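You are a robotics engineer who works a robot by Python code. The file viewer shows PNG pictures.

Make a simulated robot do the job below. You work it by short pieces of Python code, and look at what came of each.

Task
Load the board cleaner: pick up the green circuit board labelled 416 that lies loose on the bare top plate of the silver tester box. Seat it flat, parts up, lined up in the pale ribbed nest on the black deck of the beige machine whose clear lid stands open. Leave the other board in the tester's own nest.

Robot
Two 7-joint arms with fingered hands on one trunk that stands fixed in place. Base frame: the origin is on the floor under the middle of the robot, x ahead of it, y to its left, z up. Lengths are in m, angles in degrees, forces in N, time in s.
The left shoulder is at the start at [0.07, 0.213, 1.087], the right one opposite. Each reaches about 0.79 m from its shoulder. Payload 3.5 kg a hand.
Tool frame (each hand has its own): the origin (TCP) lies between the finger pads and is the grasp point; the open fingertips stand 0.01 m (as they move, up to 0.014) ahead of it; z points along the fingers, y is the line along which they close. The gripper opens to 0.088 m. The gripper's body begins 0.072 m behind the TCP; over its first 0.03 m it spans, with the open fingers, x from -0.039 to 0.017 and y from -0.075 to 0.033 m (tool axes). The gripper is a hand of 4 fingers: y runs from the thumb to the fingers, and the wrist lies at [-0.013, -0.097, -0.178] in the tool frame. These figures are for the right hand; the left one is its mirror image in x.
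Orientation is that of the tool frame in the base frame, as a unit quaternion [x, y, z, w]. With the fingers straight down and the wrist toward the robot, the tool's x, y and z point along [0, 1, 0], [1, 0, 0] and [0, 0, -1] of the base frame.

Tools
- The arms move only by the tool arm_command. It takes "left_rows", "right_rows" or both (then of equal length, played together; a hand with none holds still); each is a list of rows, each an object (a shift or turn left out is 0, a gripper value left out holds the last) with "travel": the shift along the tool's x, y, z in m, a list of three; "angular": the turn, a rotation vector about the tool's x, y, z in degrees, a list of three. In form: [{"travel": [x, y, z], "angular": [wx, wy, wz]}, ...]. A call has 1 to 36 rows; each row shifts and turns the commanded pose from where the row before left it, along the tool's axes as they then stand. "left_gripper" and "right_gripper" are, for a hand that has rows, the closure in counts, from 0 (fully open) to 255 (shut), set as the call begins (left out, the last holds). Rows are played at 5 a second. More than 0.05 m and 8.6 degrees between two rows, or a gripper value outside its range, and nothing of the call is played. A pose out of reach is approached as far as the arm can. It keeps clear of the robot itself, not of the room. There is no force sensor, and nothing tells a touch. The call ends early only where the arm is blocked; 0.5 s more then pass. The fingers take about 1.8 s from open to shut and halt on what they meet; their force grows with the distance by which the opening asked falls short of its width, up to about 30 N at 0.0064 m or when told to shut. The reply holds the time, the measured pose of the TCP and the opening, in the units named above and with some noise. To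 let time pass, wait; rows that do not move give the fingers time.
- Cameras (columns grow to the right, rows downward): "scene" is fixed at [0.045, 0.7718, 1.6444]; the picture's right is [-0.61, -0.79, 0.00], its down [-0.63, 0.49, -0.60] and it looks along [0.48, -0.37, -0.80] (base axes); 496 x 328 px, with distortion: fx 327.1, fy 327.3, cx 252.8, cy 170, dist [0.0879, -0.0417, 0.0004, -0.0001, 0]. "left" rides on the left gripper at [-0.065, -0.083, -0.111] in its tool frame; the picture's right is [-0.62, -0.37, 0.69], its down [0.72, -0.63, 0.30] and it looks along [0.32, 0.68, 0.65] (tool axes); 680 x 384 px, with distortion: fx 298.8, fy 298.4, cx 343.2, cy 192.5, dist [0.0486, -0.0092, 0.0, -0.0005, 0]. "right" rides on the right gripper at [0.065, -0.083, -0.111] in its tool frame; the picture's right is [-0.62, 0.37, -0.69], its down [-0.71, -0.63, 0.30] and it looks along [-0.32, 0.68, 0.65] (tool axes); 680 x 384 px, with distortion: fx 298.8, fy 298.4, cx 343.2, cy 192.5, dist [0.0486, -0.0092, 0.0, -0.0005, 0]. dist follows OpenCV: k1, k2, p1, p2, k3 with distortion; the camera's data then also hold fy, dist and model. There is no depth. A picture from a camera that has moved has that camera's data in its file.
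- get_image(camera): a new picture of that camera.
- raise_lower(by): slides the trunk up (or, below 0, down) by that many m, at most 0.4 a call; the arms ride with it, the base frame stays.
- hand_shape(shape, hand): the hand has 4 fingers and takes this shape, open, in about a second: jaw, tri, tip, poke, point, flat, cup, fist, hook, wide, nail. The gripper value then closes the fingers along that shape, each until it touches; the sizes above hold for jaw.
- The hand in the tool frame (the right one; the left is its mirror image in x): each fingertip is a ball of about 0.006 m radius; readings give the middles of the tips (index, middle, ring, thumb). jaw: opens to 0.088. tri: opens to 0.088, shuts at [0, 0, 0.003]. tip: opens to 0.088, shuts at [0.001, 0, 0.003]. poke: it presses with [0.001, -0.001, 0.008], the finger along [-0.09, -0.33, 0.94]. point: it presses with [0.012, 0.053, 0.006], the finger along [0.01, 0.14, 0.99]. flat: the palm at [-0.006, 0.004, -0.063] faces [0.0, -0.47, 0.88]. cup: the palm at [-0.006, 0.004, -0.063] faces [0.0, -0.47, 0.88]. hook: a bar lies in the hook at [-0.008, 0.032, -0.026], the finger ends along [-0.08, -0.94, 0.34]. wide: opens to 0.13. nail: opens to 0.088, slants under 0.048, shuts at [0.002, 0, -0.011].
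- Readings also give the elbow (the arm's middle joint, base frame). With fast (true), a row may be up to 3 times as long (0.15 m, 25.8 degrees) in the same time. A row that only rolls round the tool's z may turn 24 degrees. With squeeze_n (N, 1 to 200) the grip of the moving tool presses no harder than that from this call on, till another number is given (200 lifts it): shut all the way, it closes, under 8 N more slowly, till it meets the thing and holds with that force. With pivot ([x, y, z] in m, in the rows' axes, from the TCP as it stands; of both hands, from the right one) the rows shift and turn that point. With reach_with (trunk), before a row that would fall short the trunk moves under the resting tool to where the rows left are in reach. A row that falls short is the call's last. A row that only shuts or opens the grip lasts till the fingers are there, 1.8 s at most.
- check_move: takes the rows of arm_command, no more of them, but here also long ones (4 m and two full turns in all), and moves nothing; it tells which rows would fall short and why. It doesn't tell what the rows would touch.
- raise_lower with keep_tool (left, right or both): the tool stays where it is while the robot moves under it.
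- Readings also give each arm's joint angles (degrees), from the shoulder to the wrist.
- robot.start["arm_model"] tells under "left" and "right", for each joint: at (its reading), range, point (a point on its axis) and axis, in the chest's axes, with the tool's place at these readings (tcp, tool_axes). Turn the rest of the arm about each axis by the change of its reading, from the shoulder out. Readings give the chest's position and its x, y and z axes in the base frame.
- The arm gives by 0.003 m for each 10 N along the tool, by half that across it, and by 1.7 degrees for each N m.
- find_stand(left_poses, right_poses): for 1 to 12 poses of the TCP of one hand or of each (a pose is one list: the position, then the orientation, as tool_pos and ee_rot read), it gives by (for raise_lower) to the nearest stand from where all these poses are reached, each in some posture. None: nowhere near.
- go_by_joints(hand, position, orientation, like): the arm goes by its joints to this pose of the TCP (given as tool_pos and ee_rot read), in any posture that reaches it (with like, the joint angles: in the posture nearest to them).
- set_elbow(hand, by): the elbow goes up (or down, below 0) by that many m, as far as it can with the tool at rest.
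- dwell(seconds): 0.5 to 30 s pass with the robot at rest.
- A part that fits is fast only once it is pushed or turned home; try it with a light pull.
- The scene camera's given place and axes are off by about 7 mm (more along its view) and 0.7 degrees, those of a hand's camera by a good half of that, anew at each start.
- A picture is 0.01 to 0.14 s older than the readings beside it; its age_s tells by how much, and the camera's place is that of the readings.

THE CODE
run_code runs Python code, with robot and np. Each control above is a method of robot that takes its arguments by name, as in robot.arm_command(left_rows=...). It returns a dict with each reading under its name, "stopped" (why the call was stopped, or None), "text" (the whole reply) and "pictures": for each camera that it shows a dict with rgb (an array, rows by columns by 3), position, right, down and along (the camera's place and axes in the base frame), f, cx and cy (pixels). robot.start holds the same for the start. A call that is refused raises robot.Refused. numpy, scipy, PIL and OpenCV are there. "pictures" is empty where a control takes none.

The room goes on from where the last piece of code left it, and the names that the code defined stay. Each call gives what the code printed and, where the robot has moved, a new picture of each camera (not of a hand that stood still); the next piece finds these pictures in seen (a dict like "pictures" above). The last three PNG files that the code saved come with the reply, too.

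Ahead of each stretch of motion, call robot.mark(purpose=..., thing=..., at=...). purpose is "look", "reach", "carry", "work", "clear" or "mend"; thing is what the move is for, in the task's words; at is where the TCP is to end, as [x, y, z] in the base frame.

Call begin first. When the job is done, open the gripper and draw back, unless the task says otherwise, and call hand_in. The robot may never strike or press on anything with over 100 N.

Request:
begin()

```text
The code runs in /workdir/runs/start0.
clock: 0.0
left_tool_pos: [0.3417, 0.4473, 1.0383]
left_ee_rot: [0.707, 0.708, -0.001, 0.002]
left_width: 0.0876
left_shape: jaw
left_fingertips: [[-0.0047, 0.0494, 0.002], [0.0093, 0.0496, 0.0022], [0.0235, 0.0505, -0.0005], [0.0001, -0.0499, 0.0013]]
left_joint angles: [170.1, 0.9, -71.5, 125.5, -49.4, -23.9, -38.3]
left_elbow: [0.1324, 0.2456, 1.3775]
right_tool_pos: [0.5628, 0.052, 1.1085]
right_ee_rot: [0.705, 0.709, 0.001, 0.002]
right_width: 0.0877
right_shape: jaw
right_fingertips: [[0.0052, 0.049, 0.0027], [-0.0091, 0.0498, 0.0035], [-0.0235, 0.0498, 0.0005], [-0.0001, -0.0505, 0.0003]]
right_joint angles: [142.5, -8.0, 60.2, 66.4, 65.3, -25.9, -13.6]
right_elbow: [0.2593, -0.1458, 1.3047]
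trunk travel left (down, up): [-0.65, 0.19]
chest position: [0.0105, 0.0107, 1.0901]
chest axes: [[1.0, 0.0001, -0.0098], [-0.0002, 1.0, -0.0088], [0.0098, 0.0088, 0.9999]]
at 0 s; pictures: scene, right, left
```

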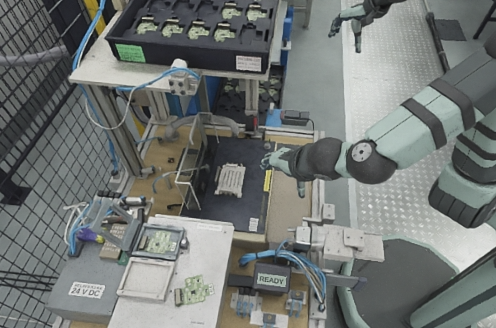

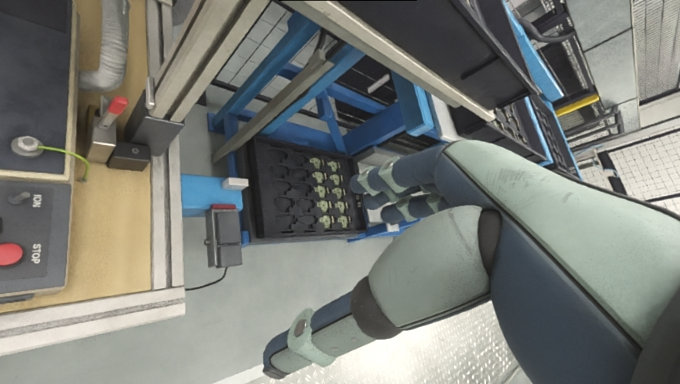

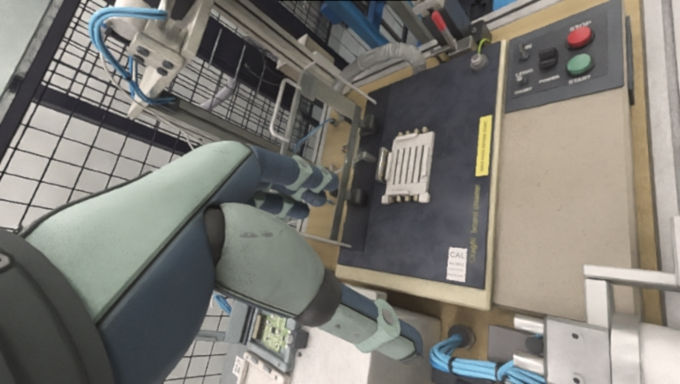

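```python
import cv2, json
from PIL import Image
print(robot.start.keys())
for k,v in robot.start.items():
    if k not in('pictures','text'): print(k,v)
P=robot.start['pictures']
for c in P:
    print(c,{k:v for k,v in P[c].items() if k!='rgb'})
def crop(p,box,s,name):
    im=Image.fromarray(p['rgb'] if isinstance(p,dict) else p).crop(box)
    im=im.resize((im.width*s,im.height*s),Image.BICUBIC); im.save(name)
crop(P['scene'],(100,200,260,328),7,'a.png')
crop(P['scene'],(160,110,320,240),7,'b.png')
crop(P['left'],(330,90,490,240),7,'c.png')
```

```text
dict_keys(['stopped', 'text', 'clock', 'left_tool_pos', 'left_ee_rot', 'left_width', 'left_shape', 'left_fingertips', 'left_joint angles', 'left_elbow', 'right_tool_pos', 'right_ee_rot', 'right_width', 'right_shape', 'right_fingertips', 'right_joint angles', 'right_elbow', 'trunk travel left (down, up)', 'chest position', 'chest axes', 'pictures', 'arm_model'])
stopped None
clock 0.0
left_tool_pos [0.3417, 0.4473, 1.0383]
left_ee_rot [0.707, 0.708, -0.001, 0.002]
left_width 0.0876
left_shape jaw
left_fingertips [[-0.0047, 0.0494, 0.002], [0.0093, 0.0496, 0.0022], [0.0235, 0.0505, -0.0005], [0.0001, -0.0499, 0.0013]]
left_joint angles [170.1, 0.9, -71.5, 125.5, -49.4, -23.9, -38.3]
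left_elbow [0.1324, 0.2456, 1.3775]
right_tool_pos [0.5628, 0.052, 1.1085]
right_ee_rot [0.705, 0.709, 0.001, 0.002]
right_width 0.0877
right_shape jaw
right_fingertips [[0.0052, 0.049, 0.0027], [-0.0091, 0.0498, 0.0035], [-0.0235, 0.0498, 0.0005], [-0.0001, -0.0505, 0.0003]]
right_joint angles [142.5, -8.0, 60.2, 66.4, 65.3, -25.9, -13.6]
right_elbow [0.2593, -0.1458, 1.3047]
trunk travel left (down, up) [-0.65, 0.19]
chest position [0.0105, 0.0107, 1.0901]
chest axes [[1.0, 0.0001, -0.0098], [-0.0002, 1.0, -0.0088], [0.0098, 0.0088, 0.9999]]
arm_model {'left': {'at': [170.13, 0.9, -71.5, 125.45, -49.42, -23.95, -38.34], 'range': [[-66.0, 170.0], [-23.0, 147.0], [-147.0, 147.0], [2.0, 144.0], [-84.0, 84.0], [-115.0, 115.0], [-172.0, 172.0]], 'point': [[0.0594, 0.1358, -0.001], [0.0594, 0.2033, -0.0004], [0.0737, 0.2039, 0.087], [0.1161, 0.2328, 0.2892], [0.1604, 0.4193, 0.1742], [0.2193, 0.4381, 0.1368], [0.2533, 0.4387, 0.0935]], 'axis': [[0.0001, -1.0, -0.0088], [-0.9868, -0.0015, 0.1617], [-0.1617, -0.007, -0.9868], [-0.9367, 0.3159, 0.1512], [0.3119, 0.556, 0.7704], [0.4883, -0.7894, 0.372], [-0.6183, -0.0121, 0.7859]], 'slides': [False, False, False, False, False, False, False], 'tcp': [0.3199, 0.4281, -0.0392], 'tool_axes': [[-0.001, 0.9999, 0.0146], [0.9998, 0.0007, 0.0208], [0.0208, 0.0147, -0.9997]]}, 'right': {'at': [142.47, -7.95, 60.23, 66.44, 65.28, -25.87, -13.61], 'range': [[-66.0, 170.0], [-23.0, 147.0], [-147.0, 147.0], [2.0, 144.0], [-84.0, 84.0], [-115.0, 115.0], [-172.0, 172.0]], 'point': [[0.0594, -0.155, -0.0035], [0.0594, -0.2224, -0.0041], [0.1121, -0.2108, 0.066], [0.2445, -0.1587, 0.2185], [0.3752, 0.0218, 0.2356], [0.4397, 0.0153, 0.2035], [0.4738, 0.0162, 0.1604]], 'axis': [[0.0001, -1.0, -0.0088], [0.799, 0.0054, -0.6013], [0.5956, 0.1314, 0.7925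], [-0.7349, 0.4875, 0.4714], [-0.4162, 0.2245, -0.8811], [-0.1791, -0.9703, -0.1627], [0.6205, 0.0169, -0.784]], 'slides': [False, False, False, False, False, False, False], 'tcp': [0.5407, 0.0314, 0.0283], 'tool_axes': [[-0.0056, 0.9998, 0.0171], [0.9997, 0.0052, 0.0238], [0.0237, 0.0173, -0.9996]]}}
scene {'position': array([0.045 , 0.7718, 1.6444]), 'right': array([-0.6105, -0.792 ,  0.    ]), 'down': array([-0.6332,  0.4881, -0.6007]), 'along': array([ 0.4758, -0.3667, -0.7995]), 'f': 327.1, 'cx': 252.8, 'cy': 170.0, 'fy': 327.3, 'dist': array([ 0.0879, -0.0417,  0.0004, -0.0001,  0.    ]), 'model': 'radial', 'age_s': 0.02}
right {'position': array([0.4776, 0.1161, 1.2209]), 'right': array([ 0.3689, -0.6171,  0.695 ]), 'down': array([-0.6245, -0.7184, -0.3065]), 'along': array([ 0.6885, -0.321 , -0.6503]), 'f': 298.8, 'cx': 343.2, 'cy': 192.5, 'fy': 298.4, 'dist': array([ 0.0486, -0.0092,  0.    , -0.0005,  0.    ]), 'model': 'radial', 'age_s': 0.029}
left {'position': array([0.2577, 0.3817, 1.1503]), 'right': array([-0.3678, -0.6228, -0.6906]), 'down': array([-0.6306,  0.7128, -0.307 ]), 'along': array([ 0.6835,  0.3225, -0.6549]), 'f': 298.8, 'cx': 343.2, 'cy': 192.5, 'fy': 298.4, 'dist': array([ 0.0486, -0.0092,  0.    , -0.0005,  0.    ]), 'model': 'radial', 'age_s': 0.033}
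at 0 s; pictures: a.png, b.png, c.png
```

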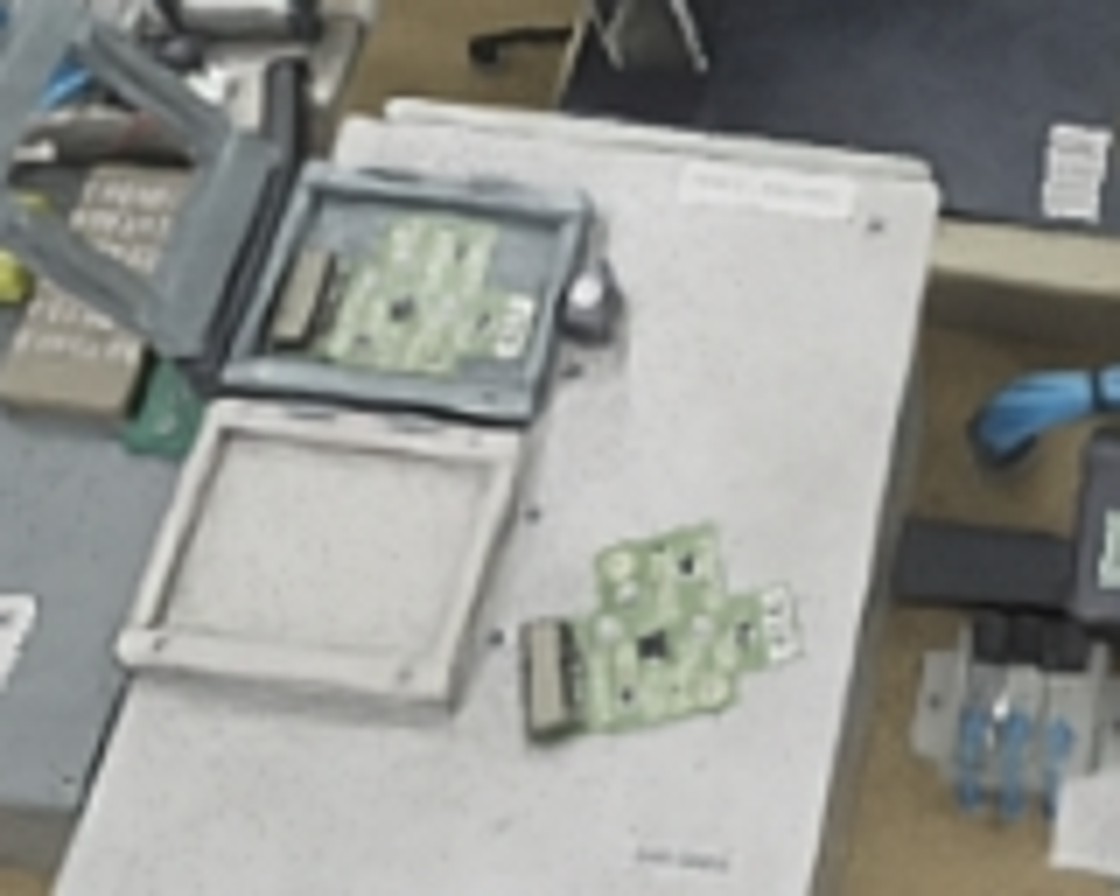

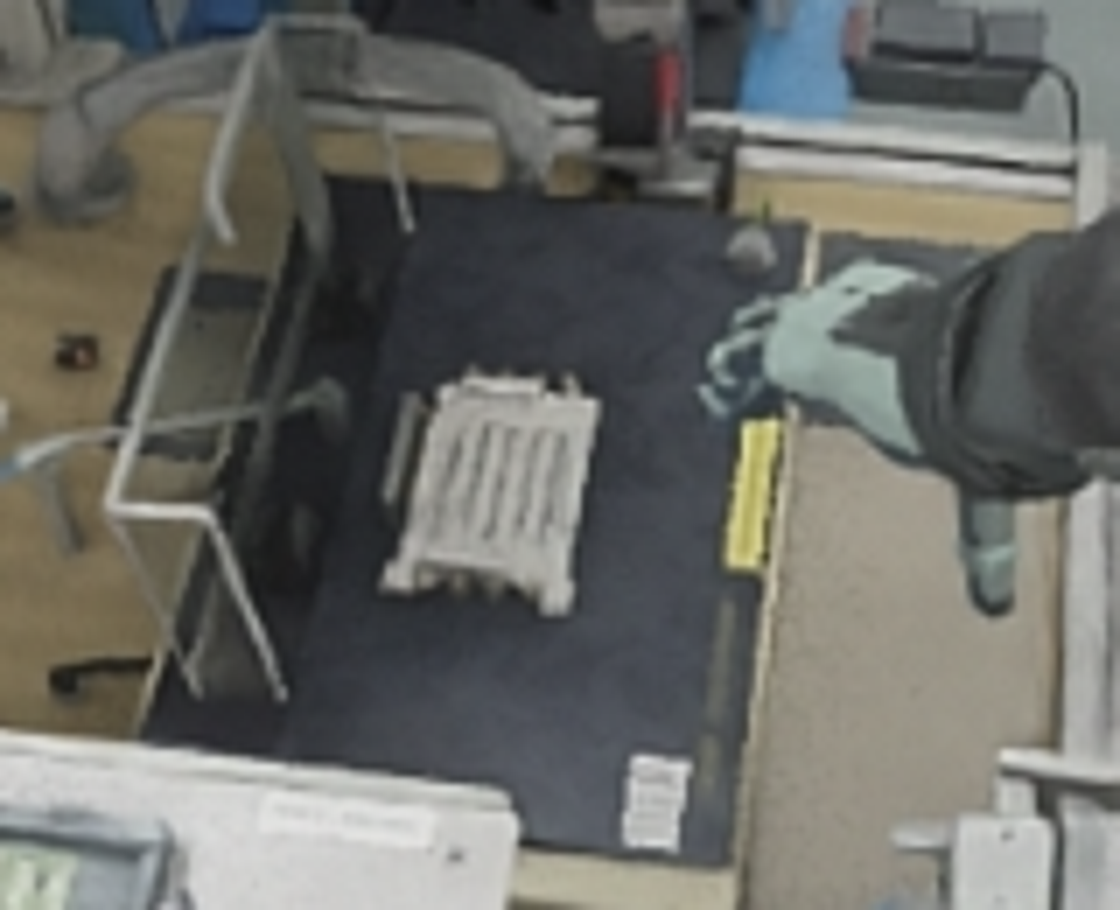

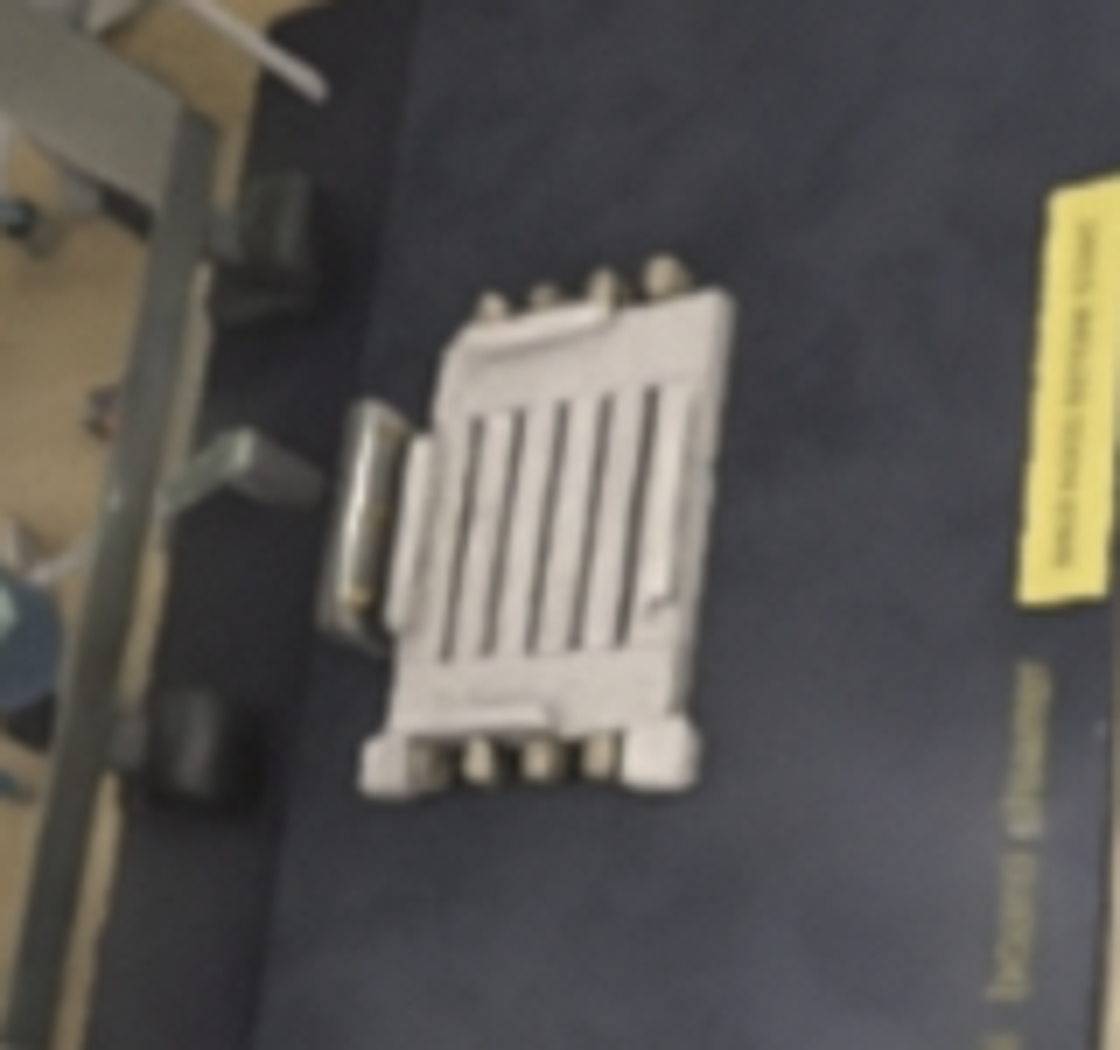

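```python
from scipy.spatial.transform import Rotation as R
def K(p): return np.array([[p['f'],0,p['cx']],[0,p['fy'],p['cy']],[0,0,1]])
def Rm(p): return np.array([p['right'],p['down'],p['along']])
def ray(p,uv):
    x=cv2.undistortPoints(np.array([[uv]],float),K(p),p['dist'])[0,0]
    d=Rm(p).T@np.array([x[0],x[1],1]); return np.array(p['position']),d/np.linalg.norm(d)
def onz(p,uv,z):
    o,d=ray(p,uv); return o+d*(z-o[2])/d[2]
def proj(p,X):
    X=np.atleast_2d(X); c=(X-p['position'])@Rm(p).T
    return cv2.projectPoints(c.astype(float),np.zeros(3),np.zeros(3),K(p),p['dist'])[0][:,0]
def tri(*obs):
    A=np.zeros((3,3));b=np.zeros(3);rs=[ray(p,uv) for p,uv in obs]
    for o,d in rs:
        M=np.eye(3)-np.outer(d,d);A+=M;b+=M@o
    X=np.linalg.solve(A,b)
    return X,[float(np.linalg.norm(np.cross(X-o,d))) for o,d in rs]
def avg(cam,n=6):
    ps=[robot.get_image(camera=cam)['pictures'][cam] for i in range(n)]
    p=dict(ps[-1]); p['rgb']=np.mean([q['rgb'].astype(float) for q in ps],0).round().astype(np.uint8)
    for k in('position','right','down','along'): p[k]=np.mean([q[k] for q in ps],0)
    return p
S0=avg('scene',8); L0=avg('left',8); R0=avg('right',4)
def c2(u,v,box,s): return (box[0]+(u+.5)/s-.5, box[1]+(v+.5)/s-.5)
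sb=(160,110);lb=(330,90)
for n,a,b in [('yellow tl',(743,421),(1052,193)),('yellow bl',(725,568),(1018,606)),('nest corner',(598,398),(728,292)),('foot r',(556,600),(660,765)),('foot l',(397,578),(386,768))]:
    print(n,tri((S0,c2(*a,sb,7)),(L0,c2(*b,lb,7))))
crop(S0,(0,0,496,328),3,'a.png');crop(L0,(0,0,680,384),2,'b.png');crop(S0,(160,260,230,320),16,'c.png')
```

```text
yellow tl (array([0.5566582 , 0.3221131 , 0.74877293]), [0.004517715932424941, 0.004517715932425094])
yellow bl (array([0.4905912 , 0.38686651, 0.75297675]), [0.0021223621165954026, 0.0021223621165954785])
nest corner (array([0.6011614 , 0.37686552, 0.75813413]), [0.00034878436506169077, 0.00034878436506176276])
foot r (array([0.5217012 , 0.46090409, 0.75634046]), [0.0013261343811675767, 0.0013261343811673783])
foot l (array([0.57520853, 0.51224859, 0.75856499]), [0.0016449848006122334, 0.0016449848006123977])
at 0 s; pictures: a.png, b.png, c.png
```

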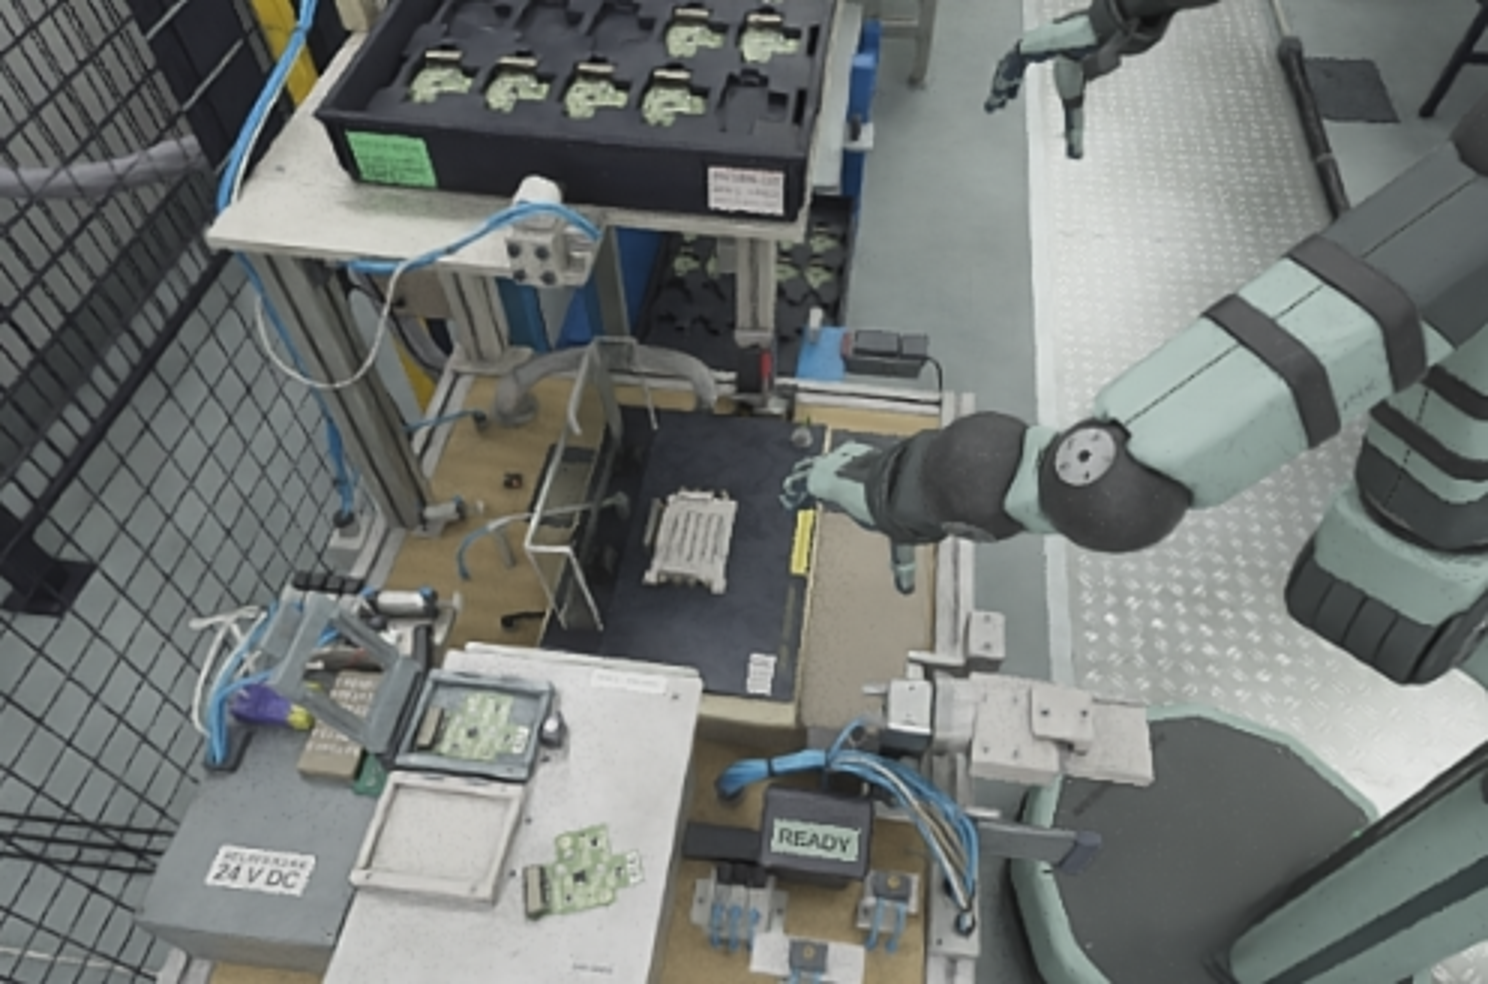

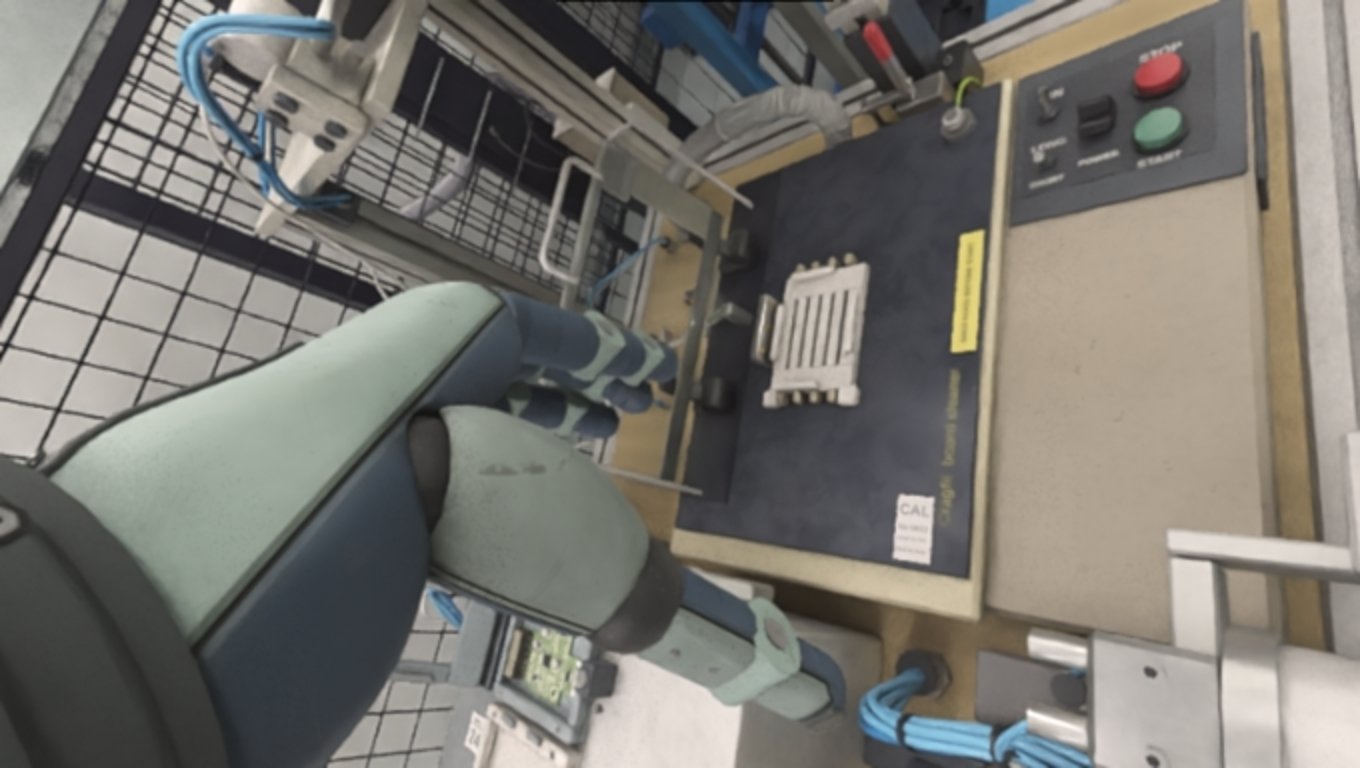

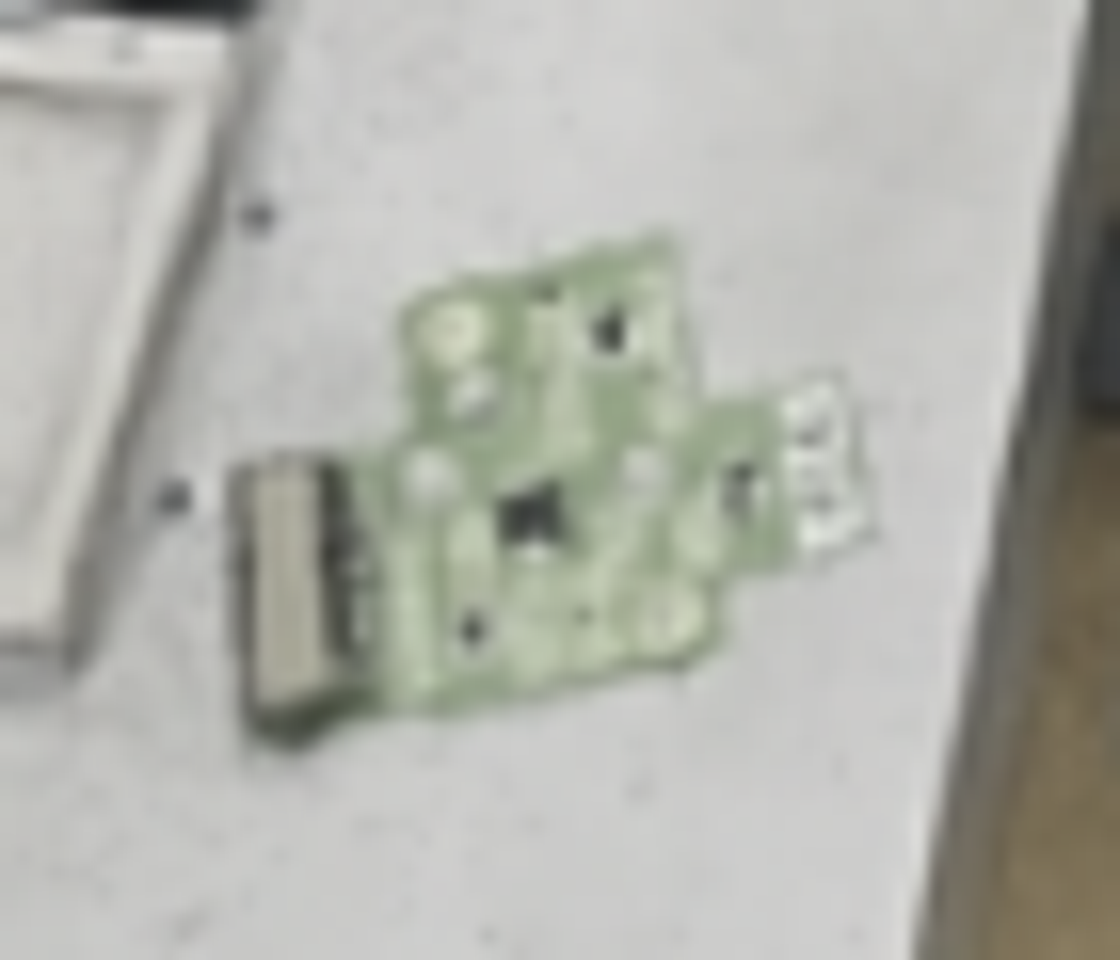

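```python
crop(L0,(220,280,400,384),7,'a.png');crop(S0,(120,205,240,275),10,'b.png')
crop(L0,(365,115,445,215),11,'c.png')
```

```text
at 0 s; pictures: a.png, b.png, c.png
```

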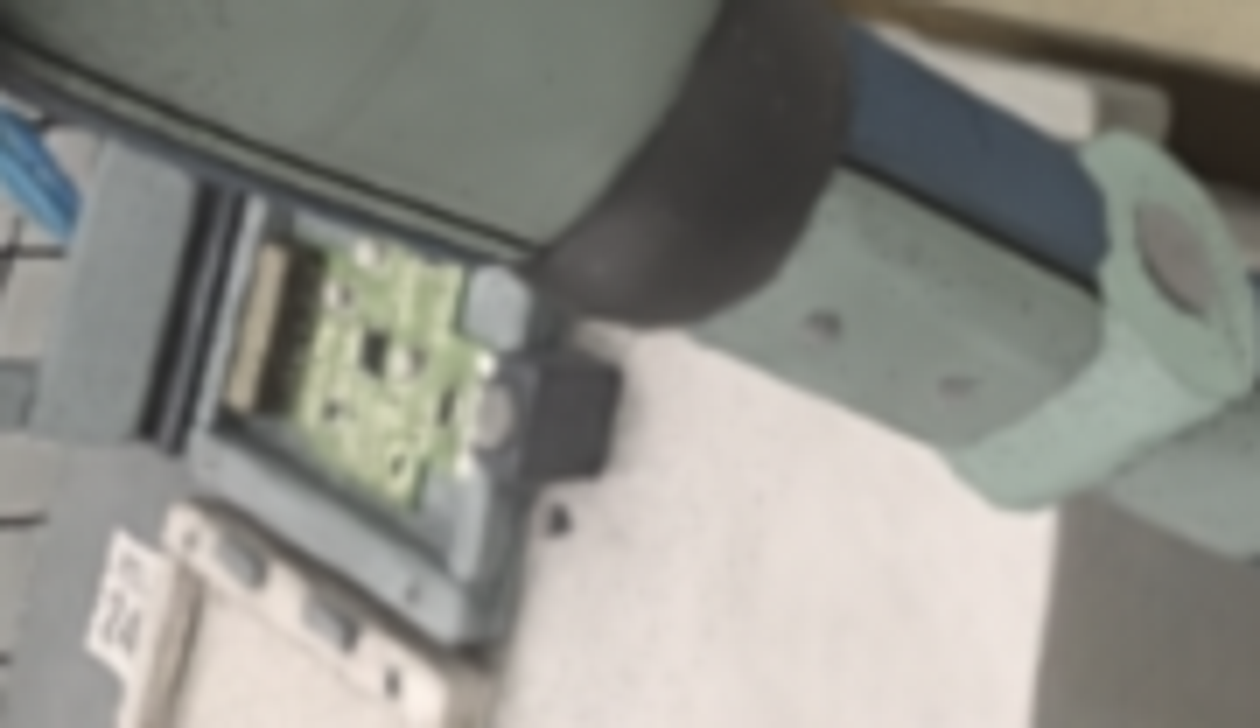

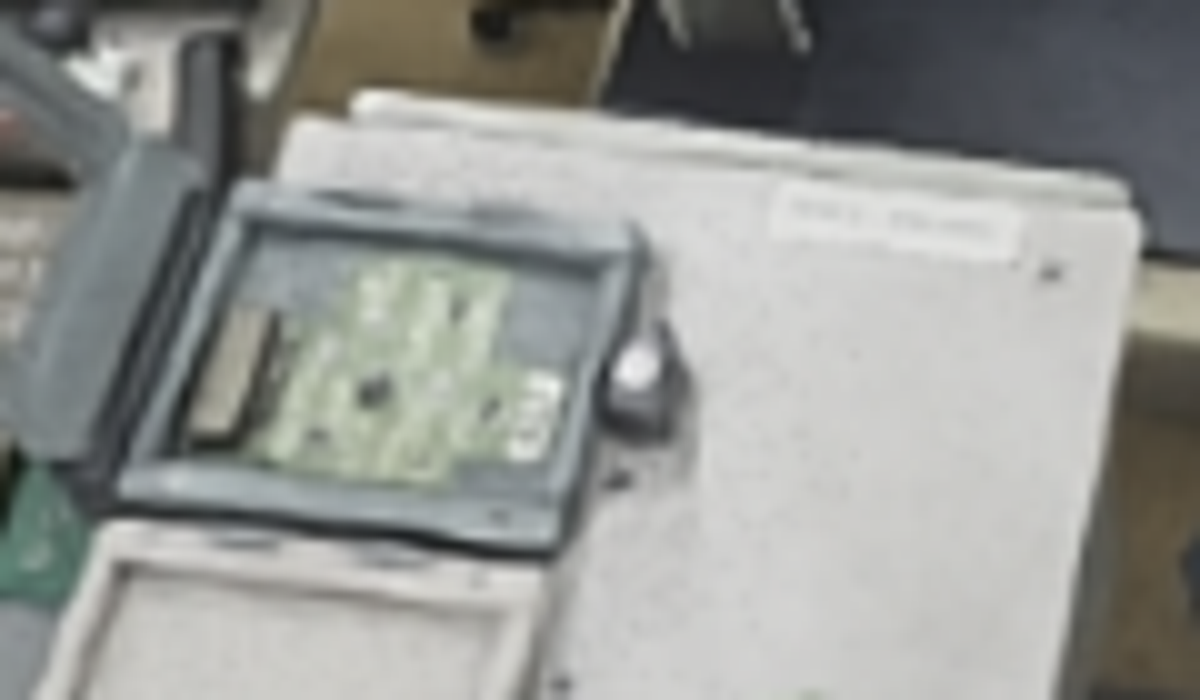

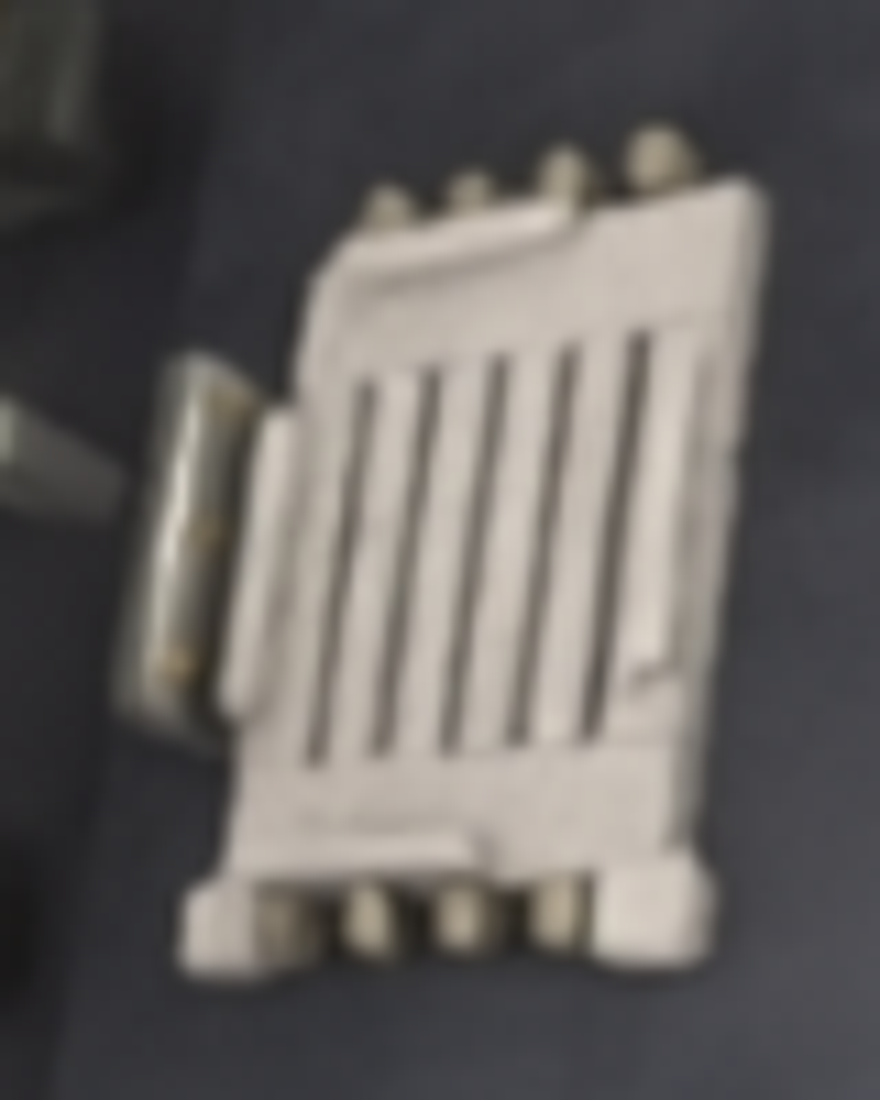

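```python
sb=(120,205);lb=(220,280)
for n,a,b in [('screw',(617,480),(557,520)),('chip',(373,392),(374,354)),('chip2',(317,436),(334,409)),('knob',(636,366),(494,412)),('conn near',(215,428),(240,405)),('hole',(501,515),(415,590))]:
    print(n,tri((S0,c2(*a,sb,10)),(L0,c2(*b,lb,7))))
def ortho(p,cx,cy,z,half,res=0.0002,name=None,yaw=0,grid=0.01):
    # picture: up = +x (turned by yaw), left = +y
    n=int(2*half/res); a=(np.arange(n)-n/2+.5)*res
    U,V=np.meshgrid(a,a); c,s=np.cos(np.radians(yaw)),np.sin(np.radians(yaw))
    lx,ly=-V,-U
    X=np.stack([cx+c*lx-s*ly,cy+s*lx+c*ly,np.full_like(U,z)],-1).reshape(-1,3)
    cc=(X-p['position'])@Rm(p).T; x=cc[:,0]/cc[:,2];y=cc[:,1]/cc[:,2];r2=x*x+y*y;k1,k2,p1,p2,k3=p['dist']
    f=1+k1*r2+k2*r2*r2
    u=(x*f+2*p1*x*y+p2*(r2+2*x*x))*p['f']+p['cx'];v=(y*f+p1*(r2+2*y*y)+2*p2*x*y)*p['fy']+p['cy']
    im=cv2.remap(p['rgb'],u.reshape(n,n).astype(np.float32),v.reshape(n,n).astype(np.float32),cv2.INTER_CUBIC)
    if grid:
        m=int(half/grid)
        for i in range(-m,m+1):
            for j in range(-m,m+1):
                q=(int(n/2+i*grid/res),int(n/2+j*grid/res))
                cv2.circle(im,q,4 if i==0 and j==0 else 1,(255,0,0),-1)
    if name: Image.fromarray(im).save(name)
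    return im
print(onz(S0,(193,292),0.86))
ortho(L0,0.58,0.44,0.757,0.1,name='a.png');ortho(S0,0.58,0.44,0.757,0.1,name='b.png')
```

```text
screw (array([0.42234785, 0.71059938, 0.85178409]), [0.0016409230404866705, 0.0016409230404866376])
chip (array([0.47884424, 0.74772047, 0.85638093]), [0.0015067967410750578, 0.001506796741074861])
chip2 (array([0.47647869, 0.76427209, 0.85656698]), [0.0012875423799368446, 0.0012875423799371])
knob (array([0.4343693 , 0.69364805, 0.87546788]), [0.0016500509580566064, 0.0016500509580563954])
conn near (array([0.48871476, 0.78314385, 0.86621266]), [0.0012605384039912208, 0.0012605384039911173])
hole (array([0.42512962, 0.73852578, 0.86572428]), [0.0013738356021400031, 0.0013738356021398143])
[0.31647913 0.73759484 0.86      ]
at 0 s; pictures: a.png, b.png
```

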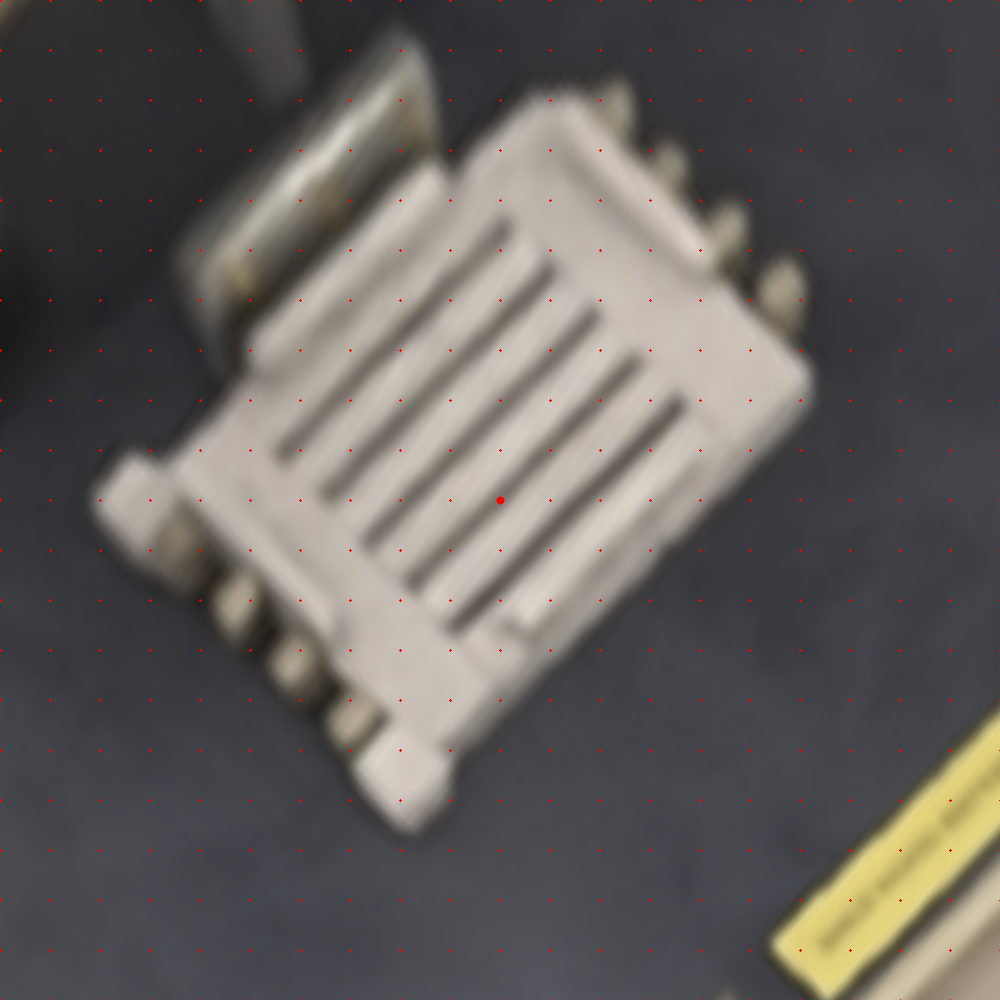

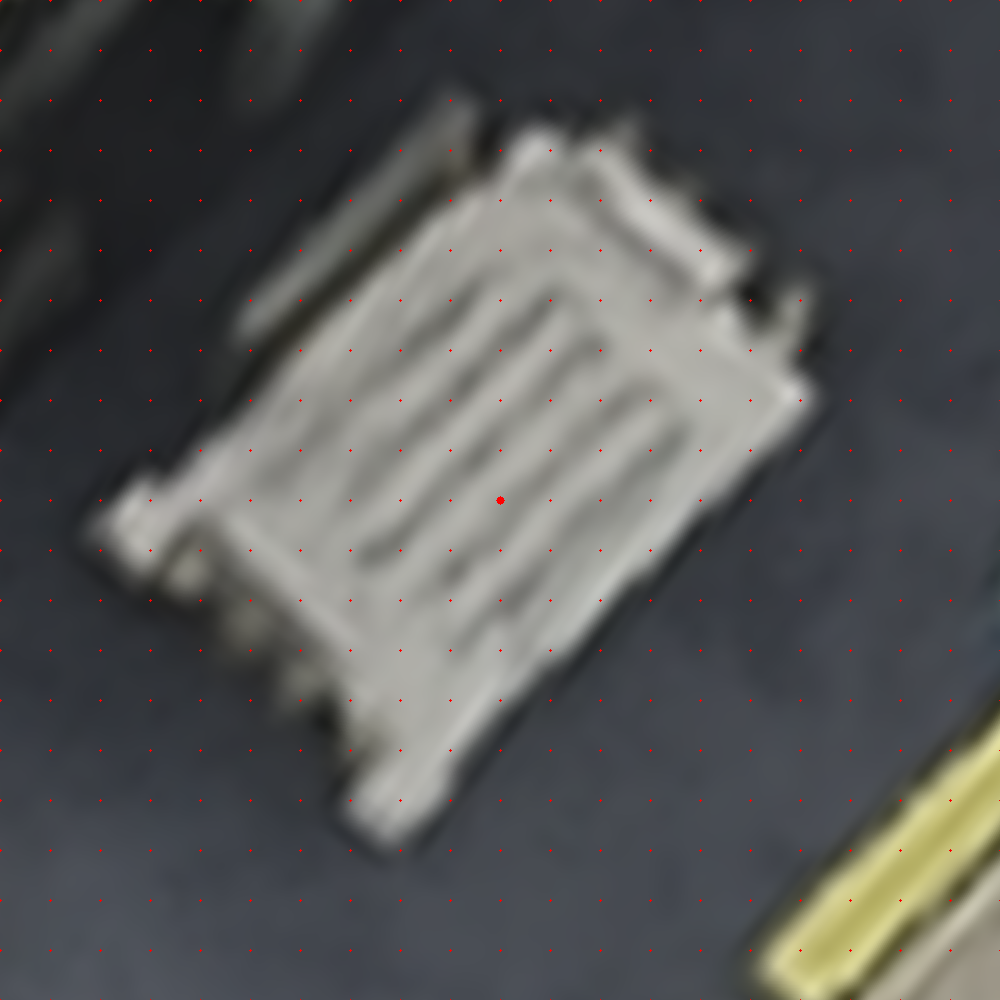

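```python
ortho(S0,0.32,0.737,0.852,0.1,name='a.png');ortho(S0,0.45,0.6,0.852,0.35,res=0.0007,name='b.png',grid=0.05)
ortho(L0,0.585,0.443,0.757,0.1,name='c.png',yaw=45)
```

```text
at 0 s; pictures: a.png, b.png, c.png
```

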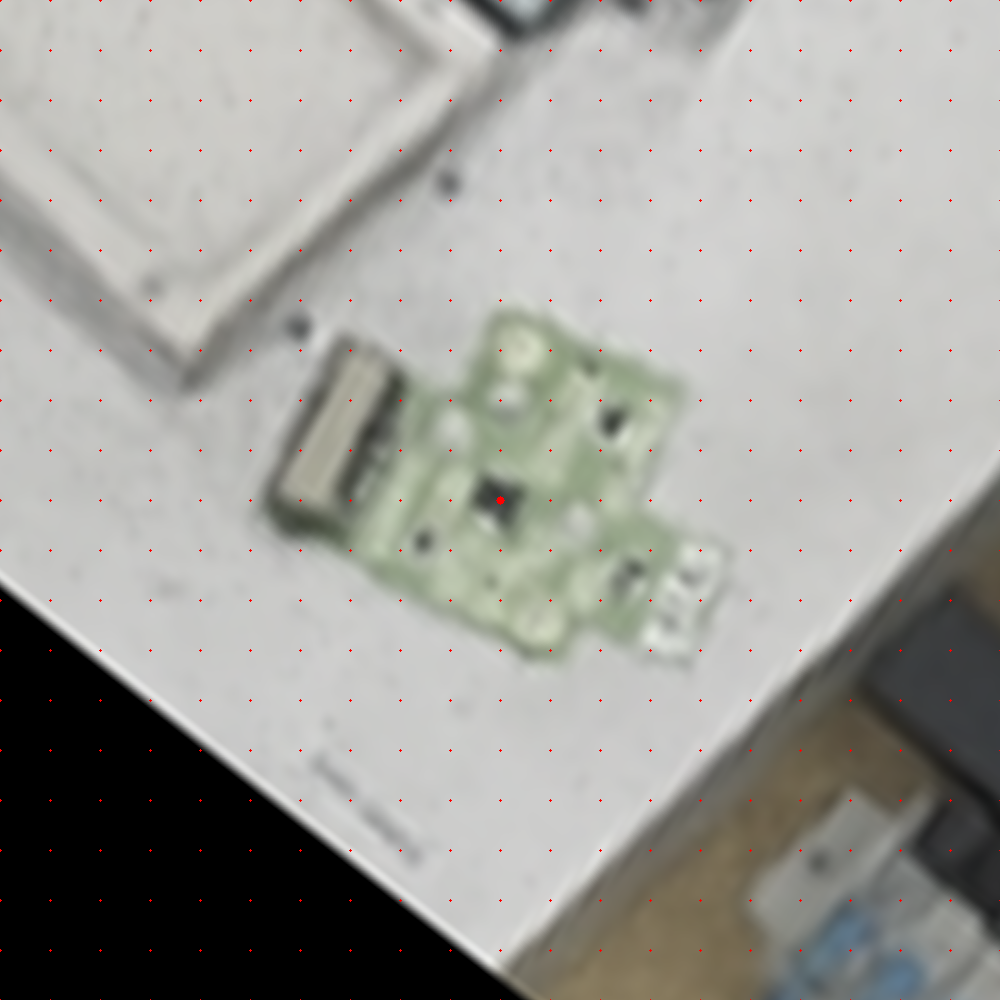

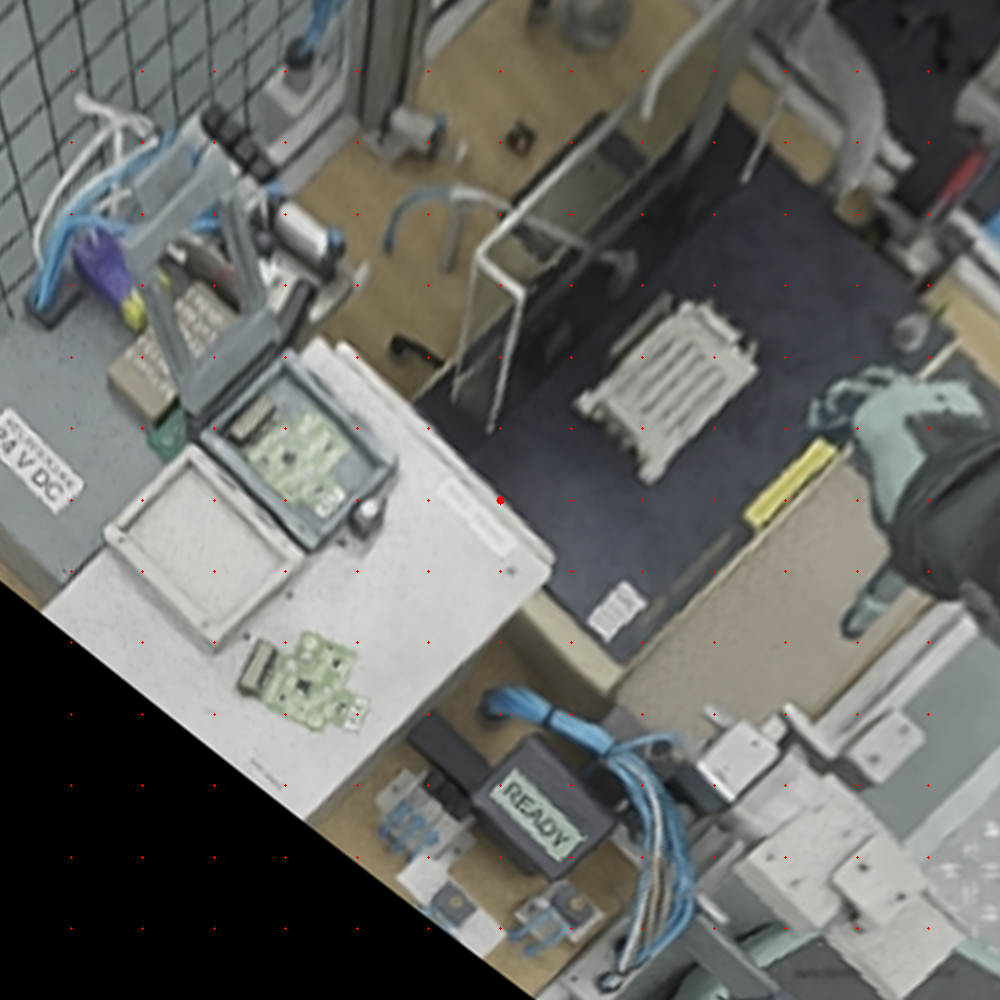

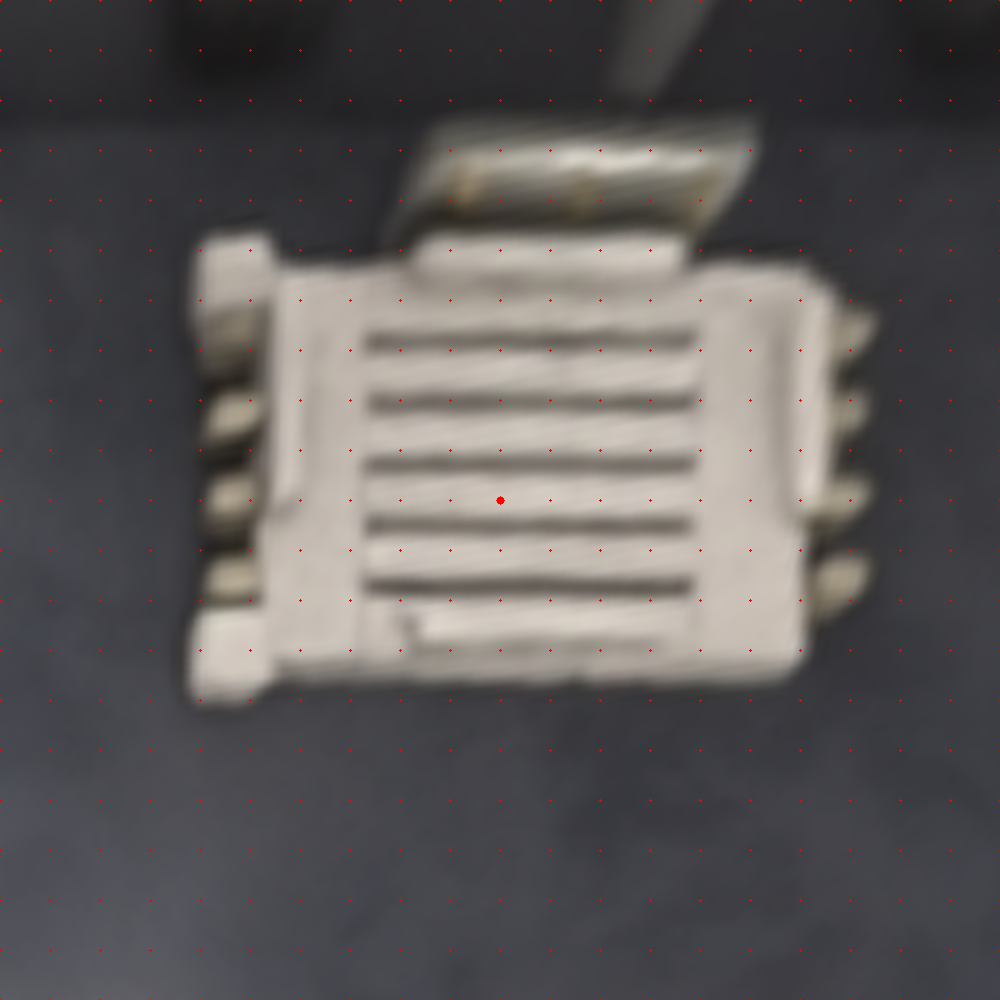

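```python
s3=lambda u,v:c2(u,v,(0,0),3); l2=lambda u,v:c2(u,v,(0,0),2)
for n,a,b in [('cyl screw',(516,249),(285,104)),('cyl screw2',(547,277),(335,130)),('fixture hole',(897,691),(1150,672)),('bar end',(909,657),(1170,540)),('lid tip L',(601,628),(701,491)),('lid tip R',(655,428),(752,206)),('lid handle',(578,432),(572,279)),('lid top R',(634,341),(630,128))]:
    print(n,tri((S0,s3(*a)),(L0,l2(*b))))
def Rt(psi,tilt=0):
    c,s=np.cos(np.radians(psi)),np.sin(np.radians(psi))
    return R.from_matrix(np.array([[-s,c,0],[c,s,0],[0,0,-1]]).T)*R.from_euler('x',tilt,degrees=True)
poses=[[0.338,0.769,0.862]+list(Rt(61).as_quat()),[0.33,0.75,0.95]+list(Rt(61).as_quat()),[0.62,0.42,0.768]+list(Rt(-45).as_quat()),[0.6,0.43,0.92]+list(Rt(-45).as_quat())]
print(robot.find_stand(left_poses=poses)['text'])
ortho(S0,0.32,0.737,0.852,0.07,res=0.00014,name='a.png',yaw=151)
```

```text
cyl screw (array([0.68790694, 0.5262227 , 1.12668216]), [0.0022093944965391106, 0.002209394496538995])
cyl screw2 (array([0.66526859, 0.51604388, 1.10509868]), [0.00021755545344409998, 0.00021755545344395765])
fixture hole (array([0.28681312, 0.42671512, 0.83785391]), [0.0022956680040545035, 0.002295668004054381])
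bar end (array([0.31780727, 0.3842853 , 0.81325524]), [0.0021436477516208413, 0.002143647751620825])
lid tip L (array([0.53306883, 0.59443011, 0.79428735]), [0.0009814808105787416, 0.0009814808105787383])
lid tip R (array([0.71782072, 0.40498553, 0.79709785]), [0.0005474414404176207, 0.0005474414404176336])
lid handle (array([0.64893083, 0.52550264, 0.93697751]), [0.002036802851363073, 0.0020368028513632324])
lid top R (array([0.71764074, 0.41681259, 0.93738258]), [0.0006964365951403837, 0.0006964365951404096])
by: None
at 0 s; pictures: scene, a.png
```

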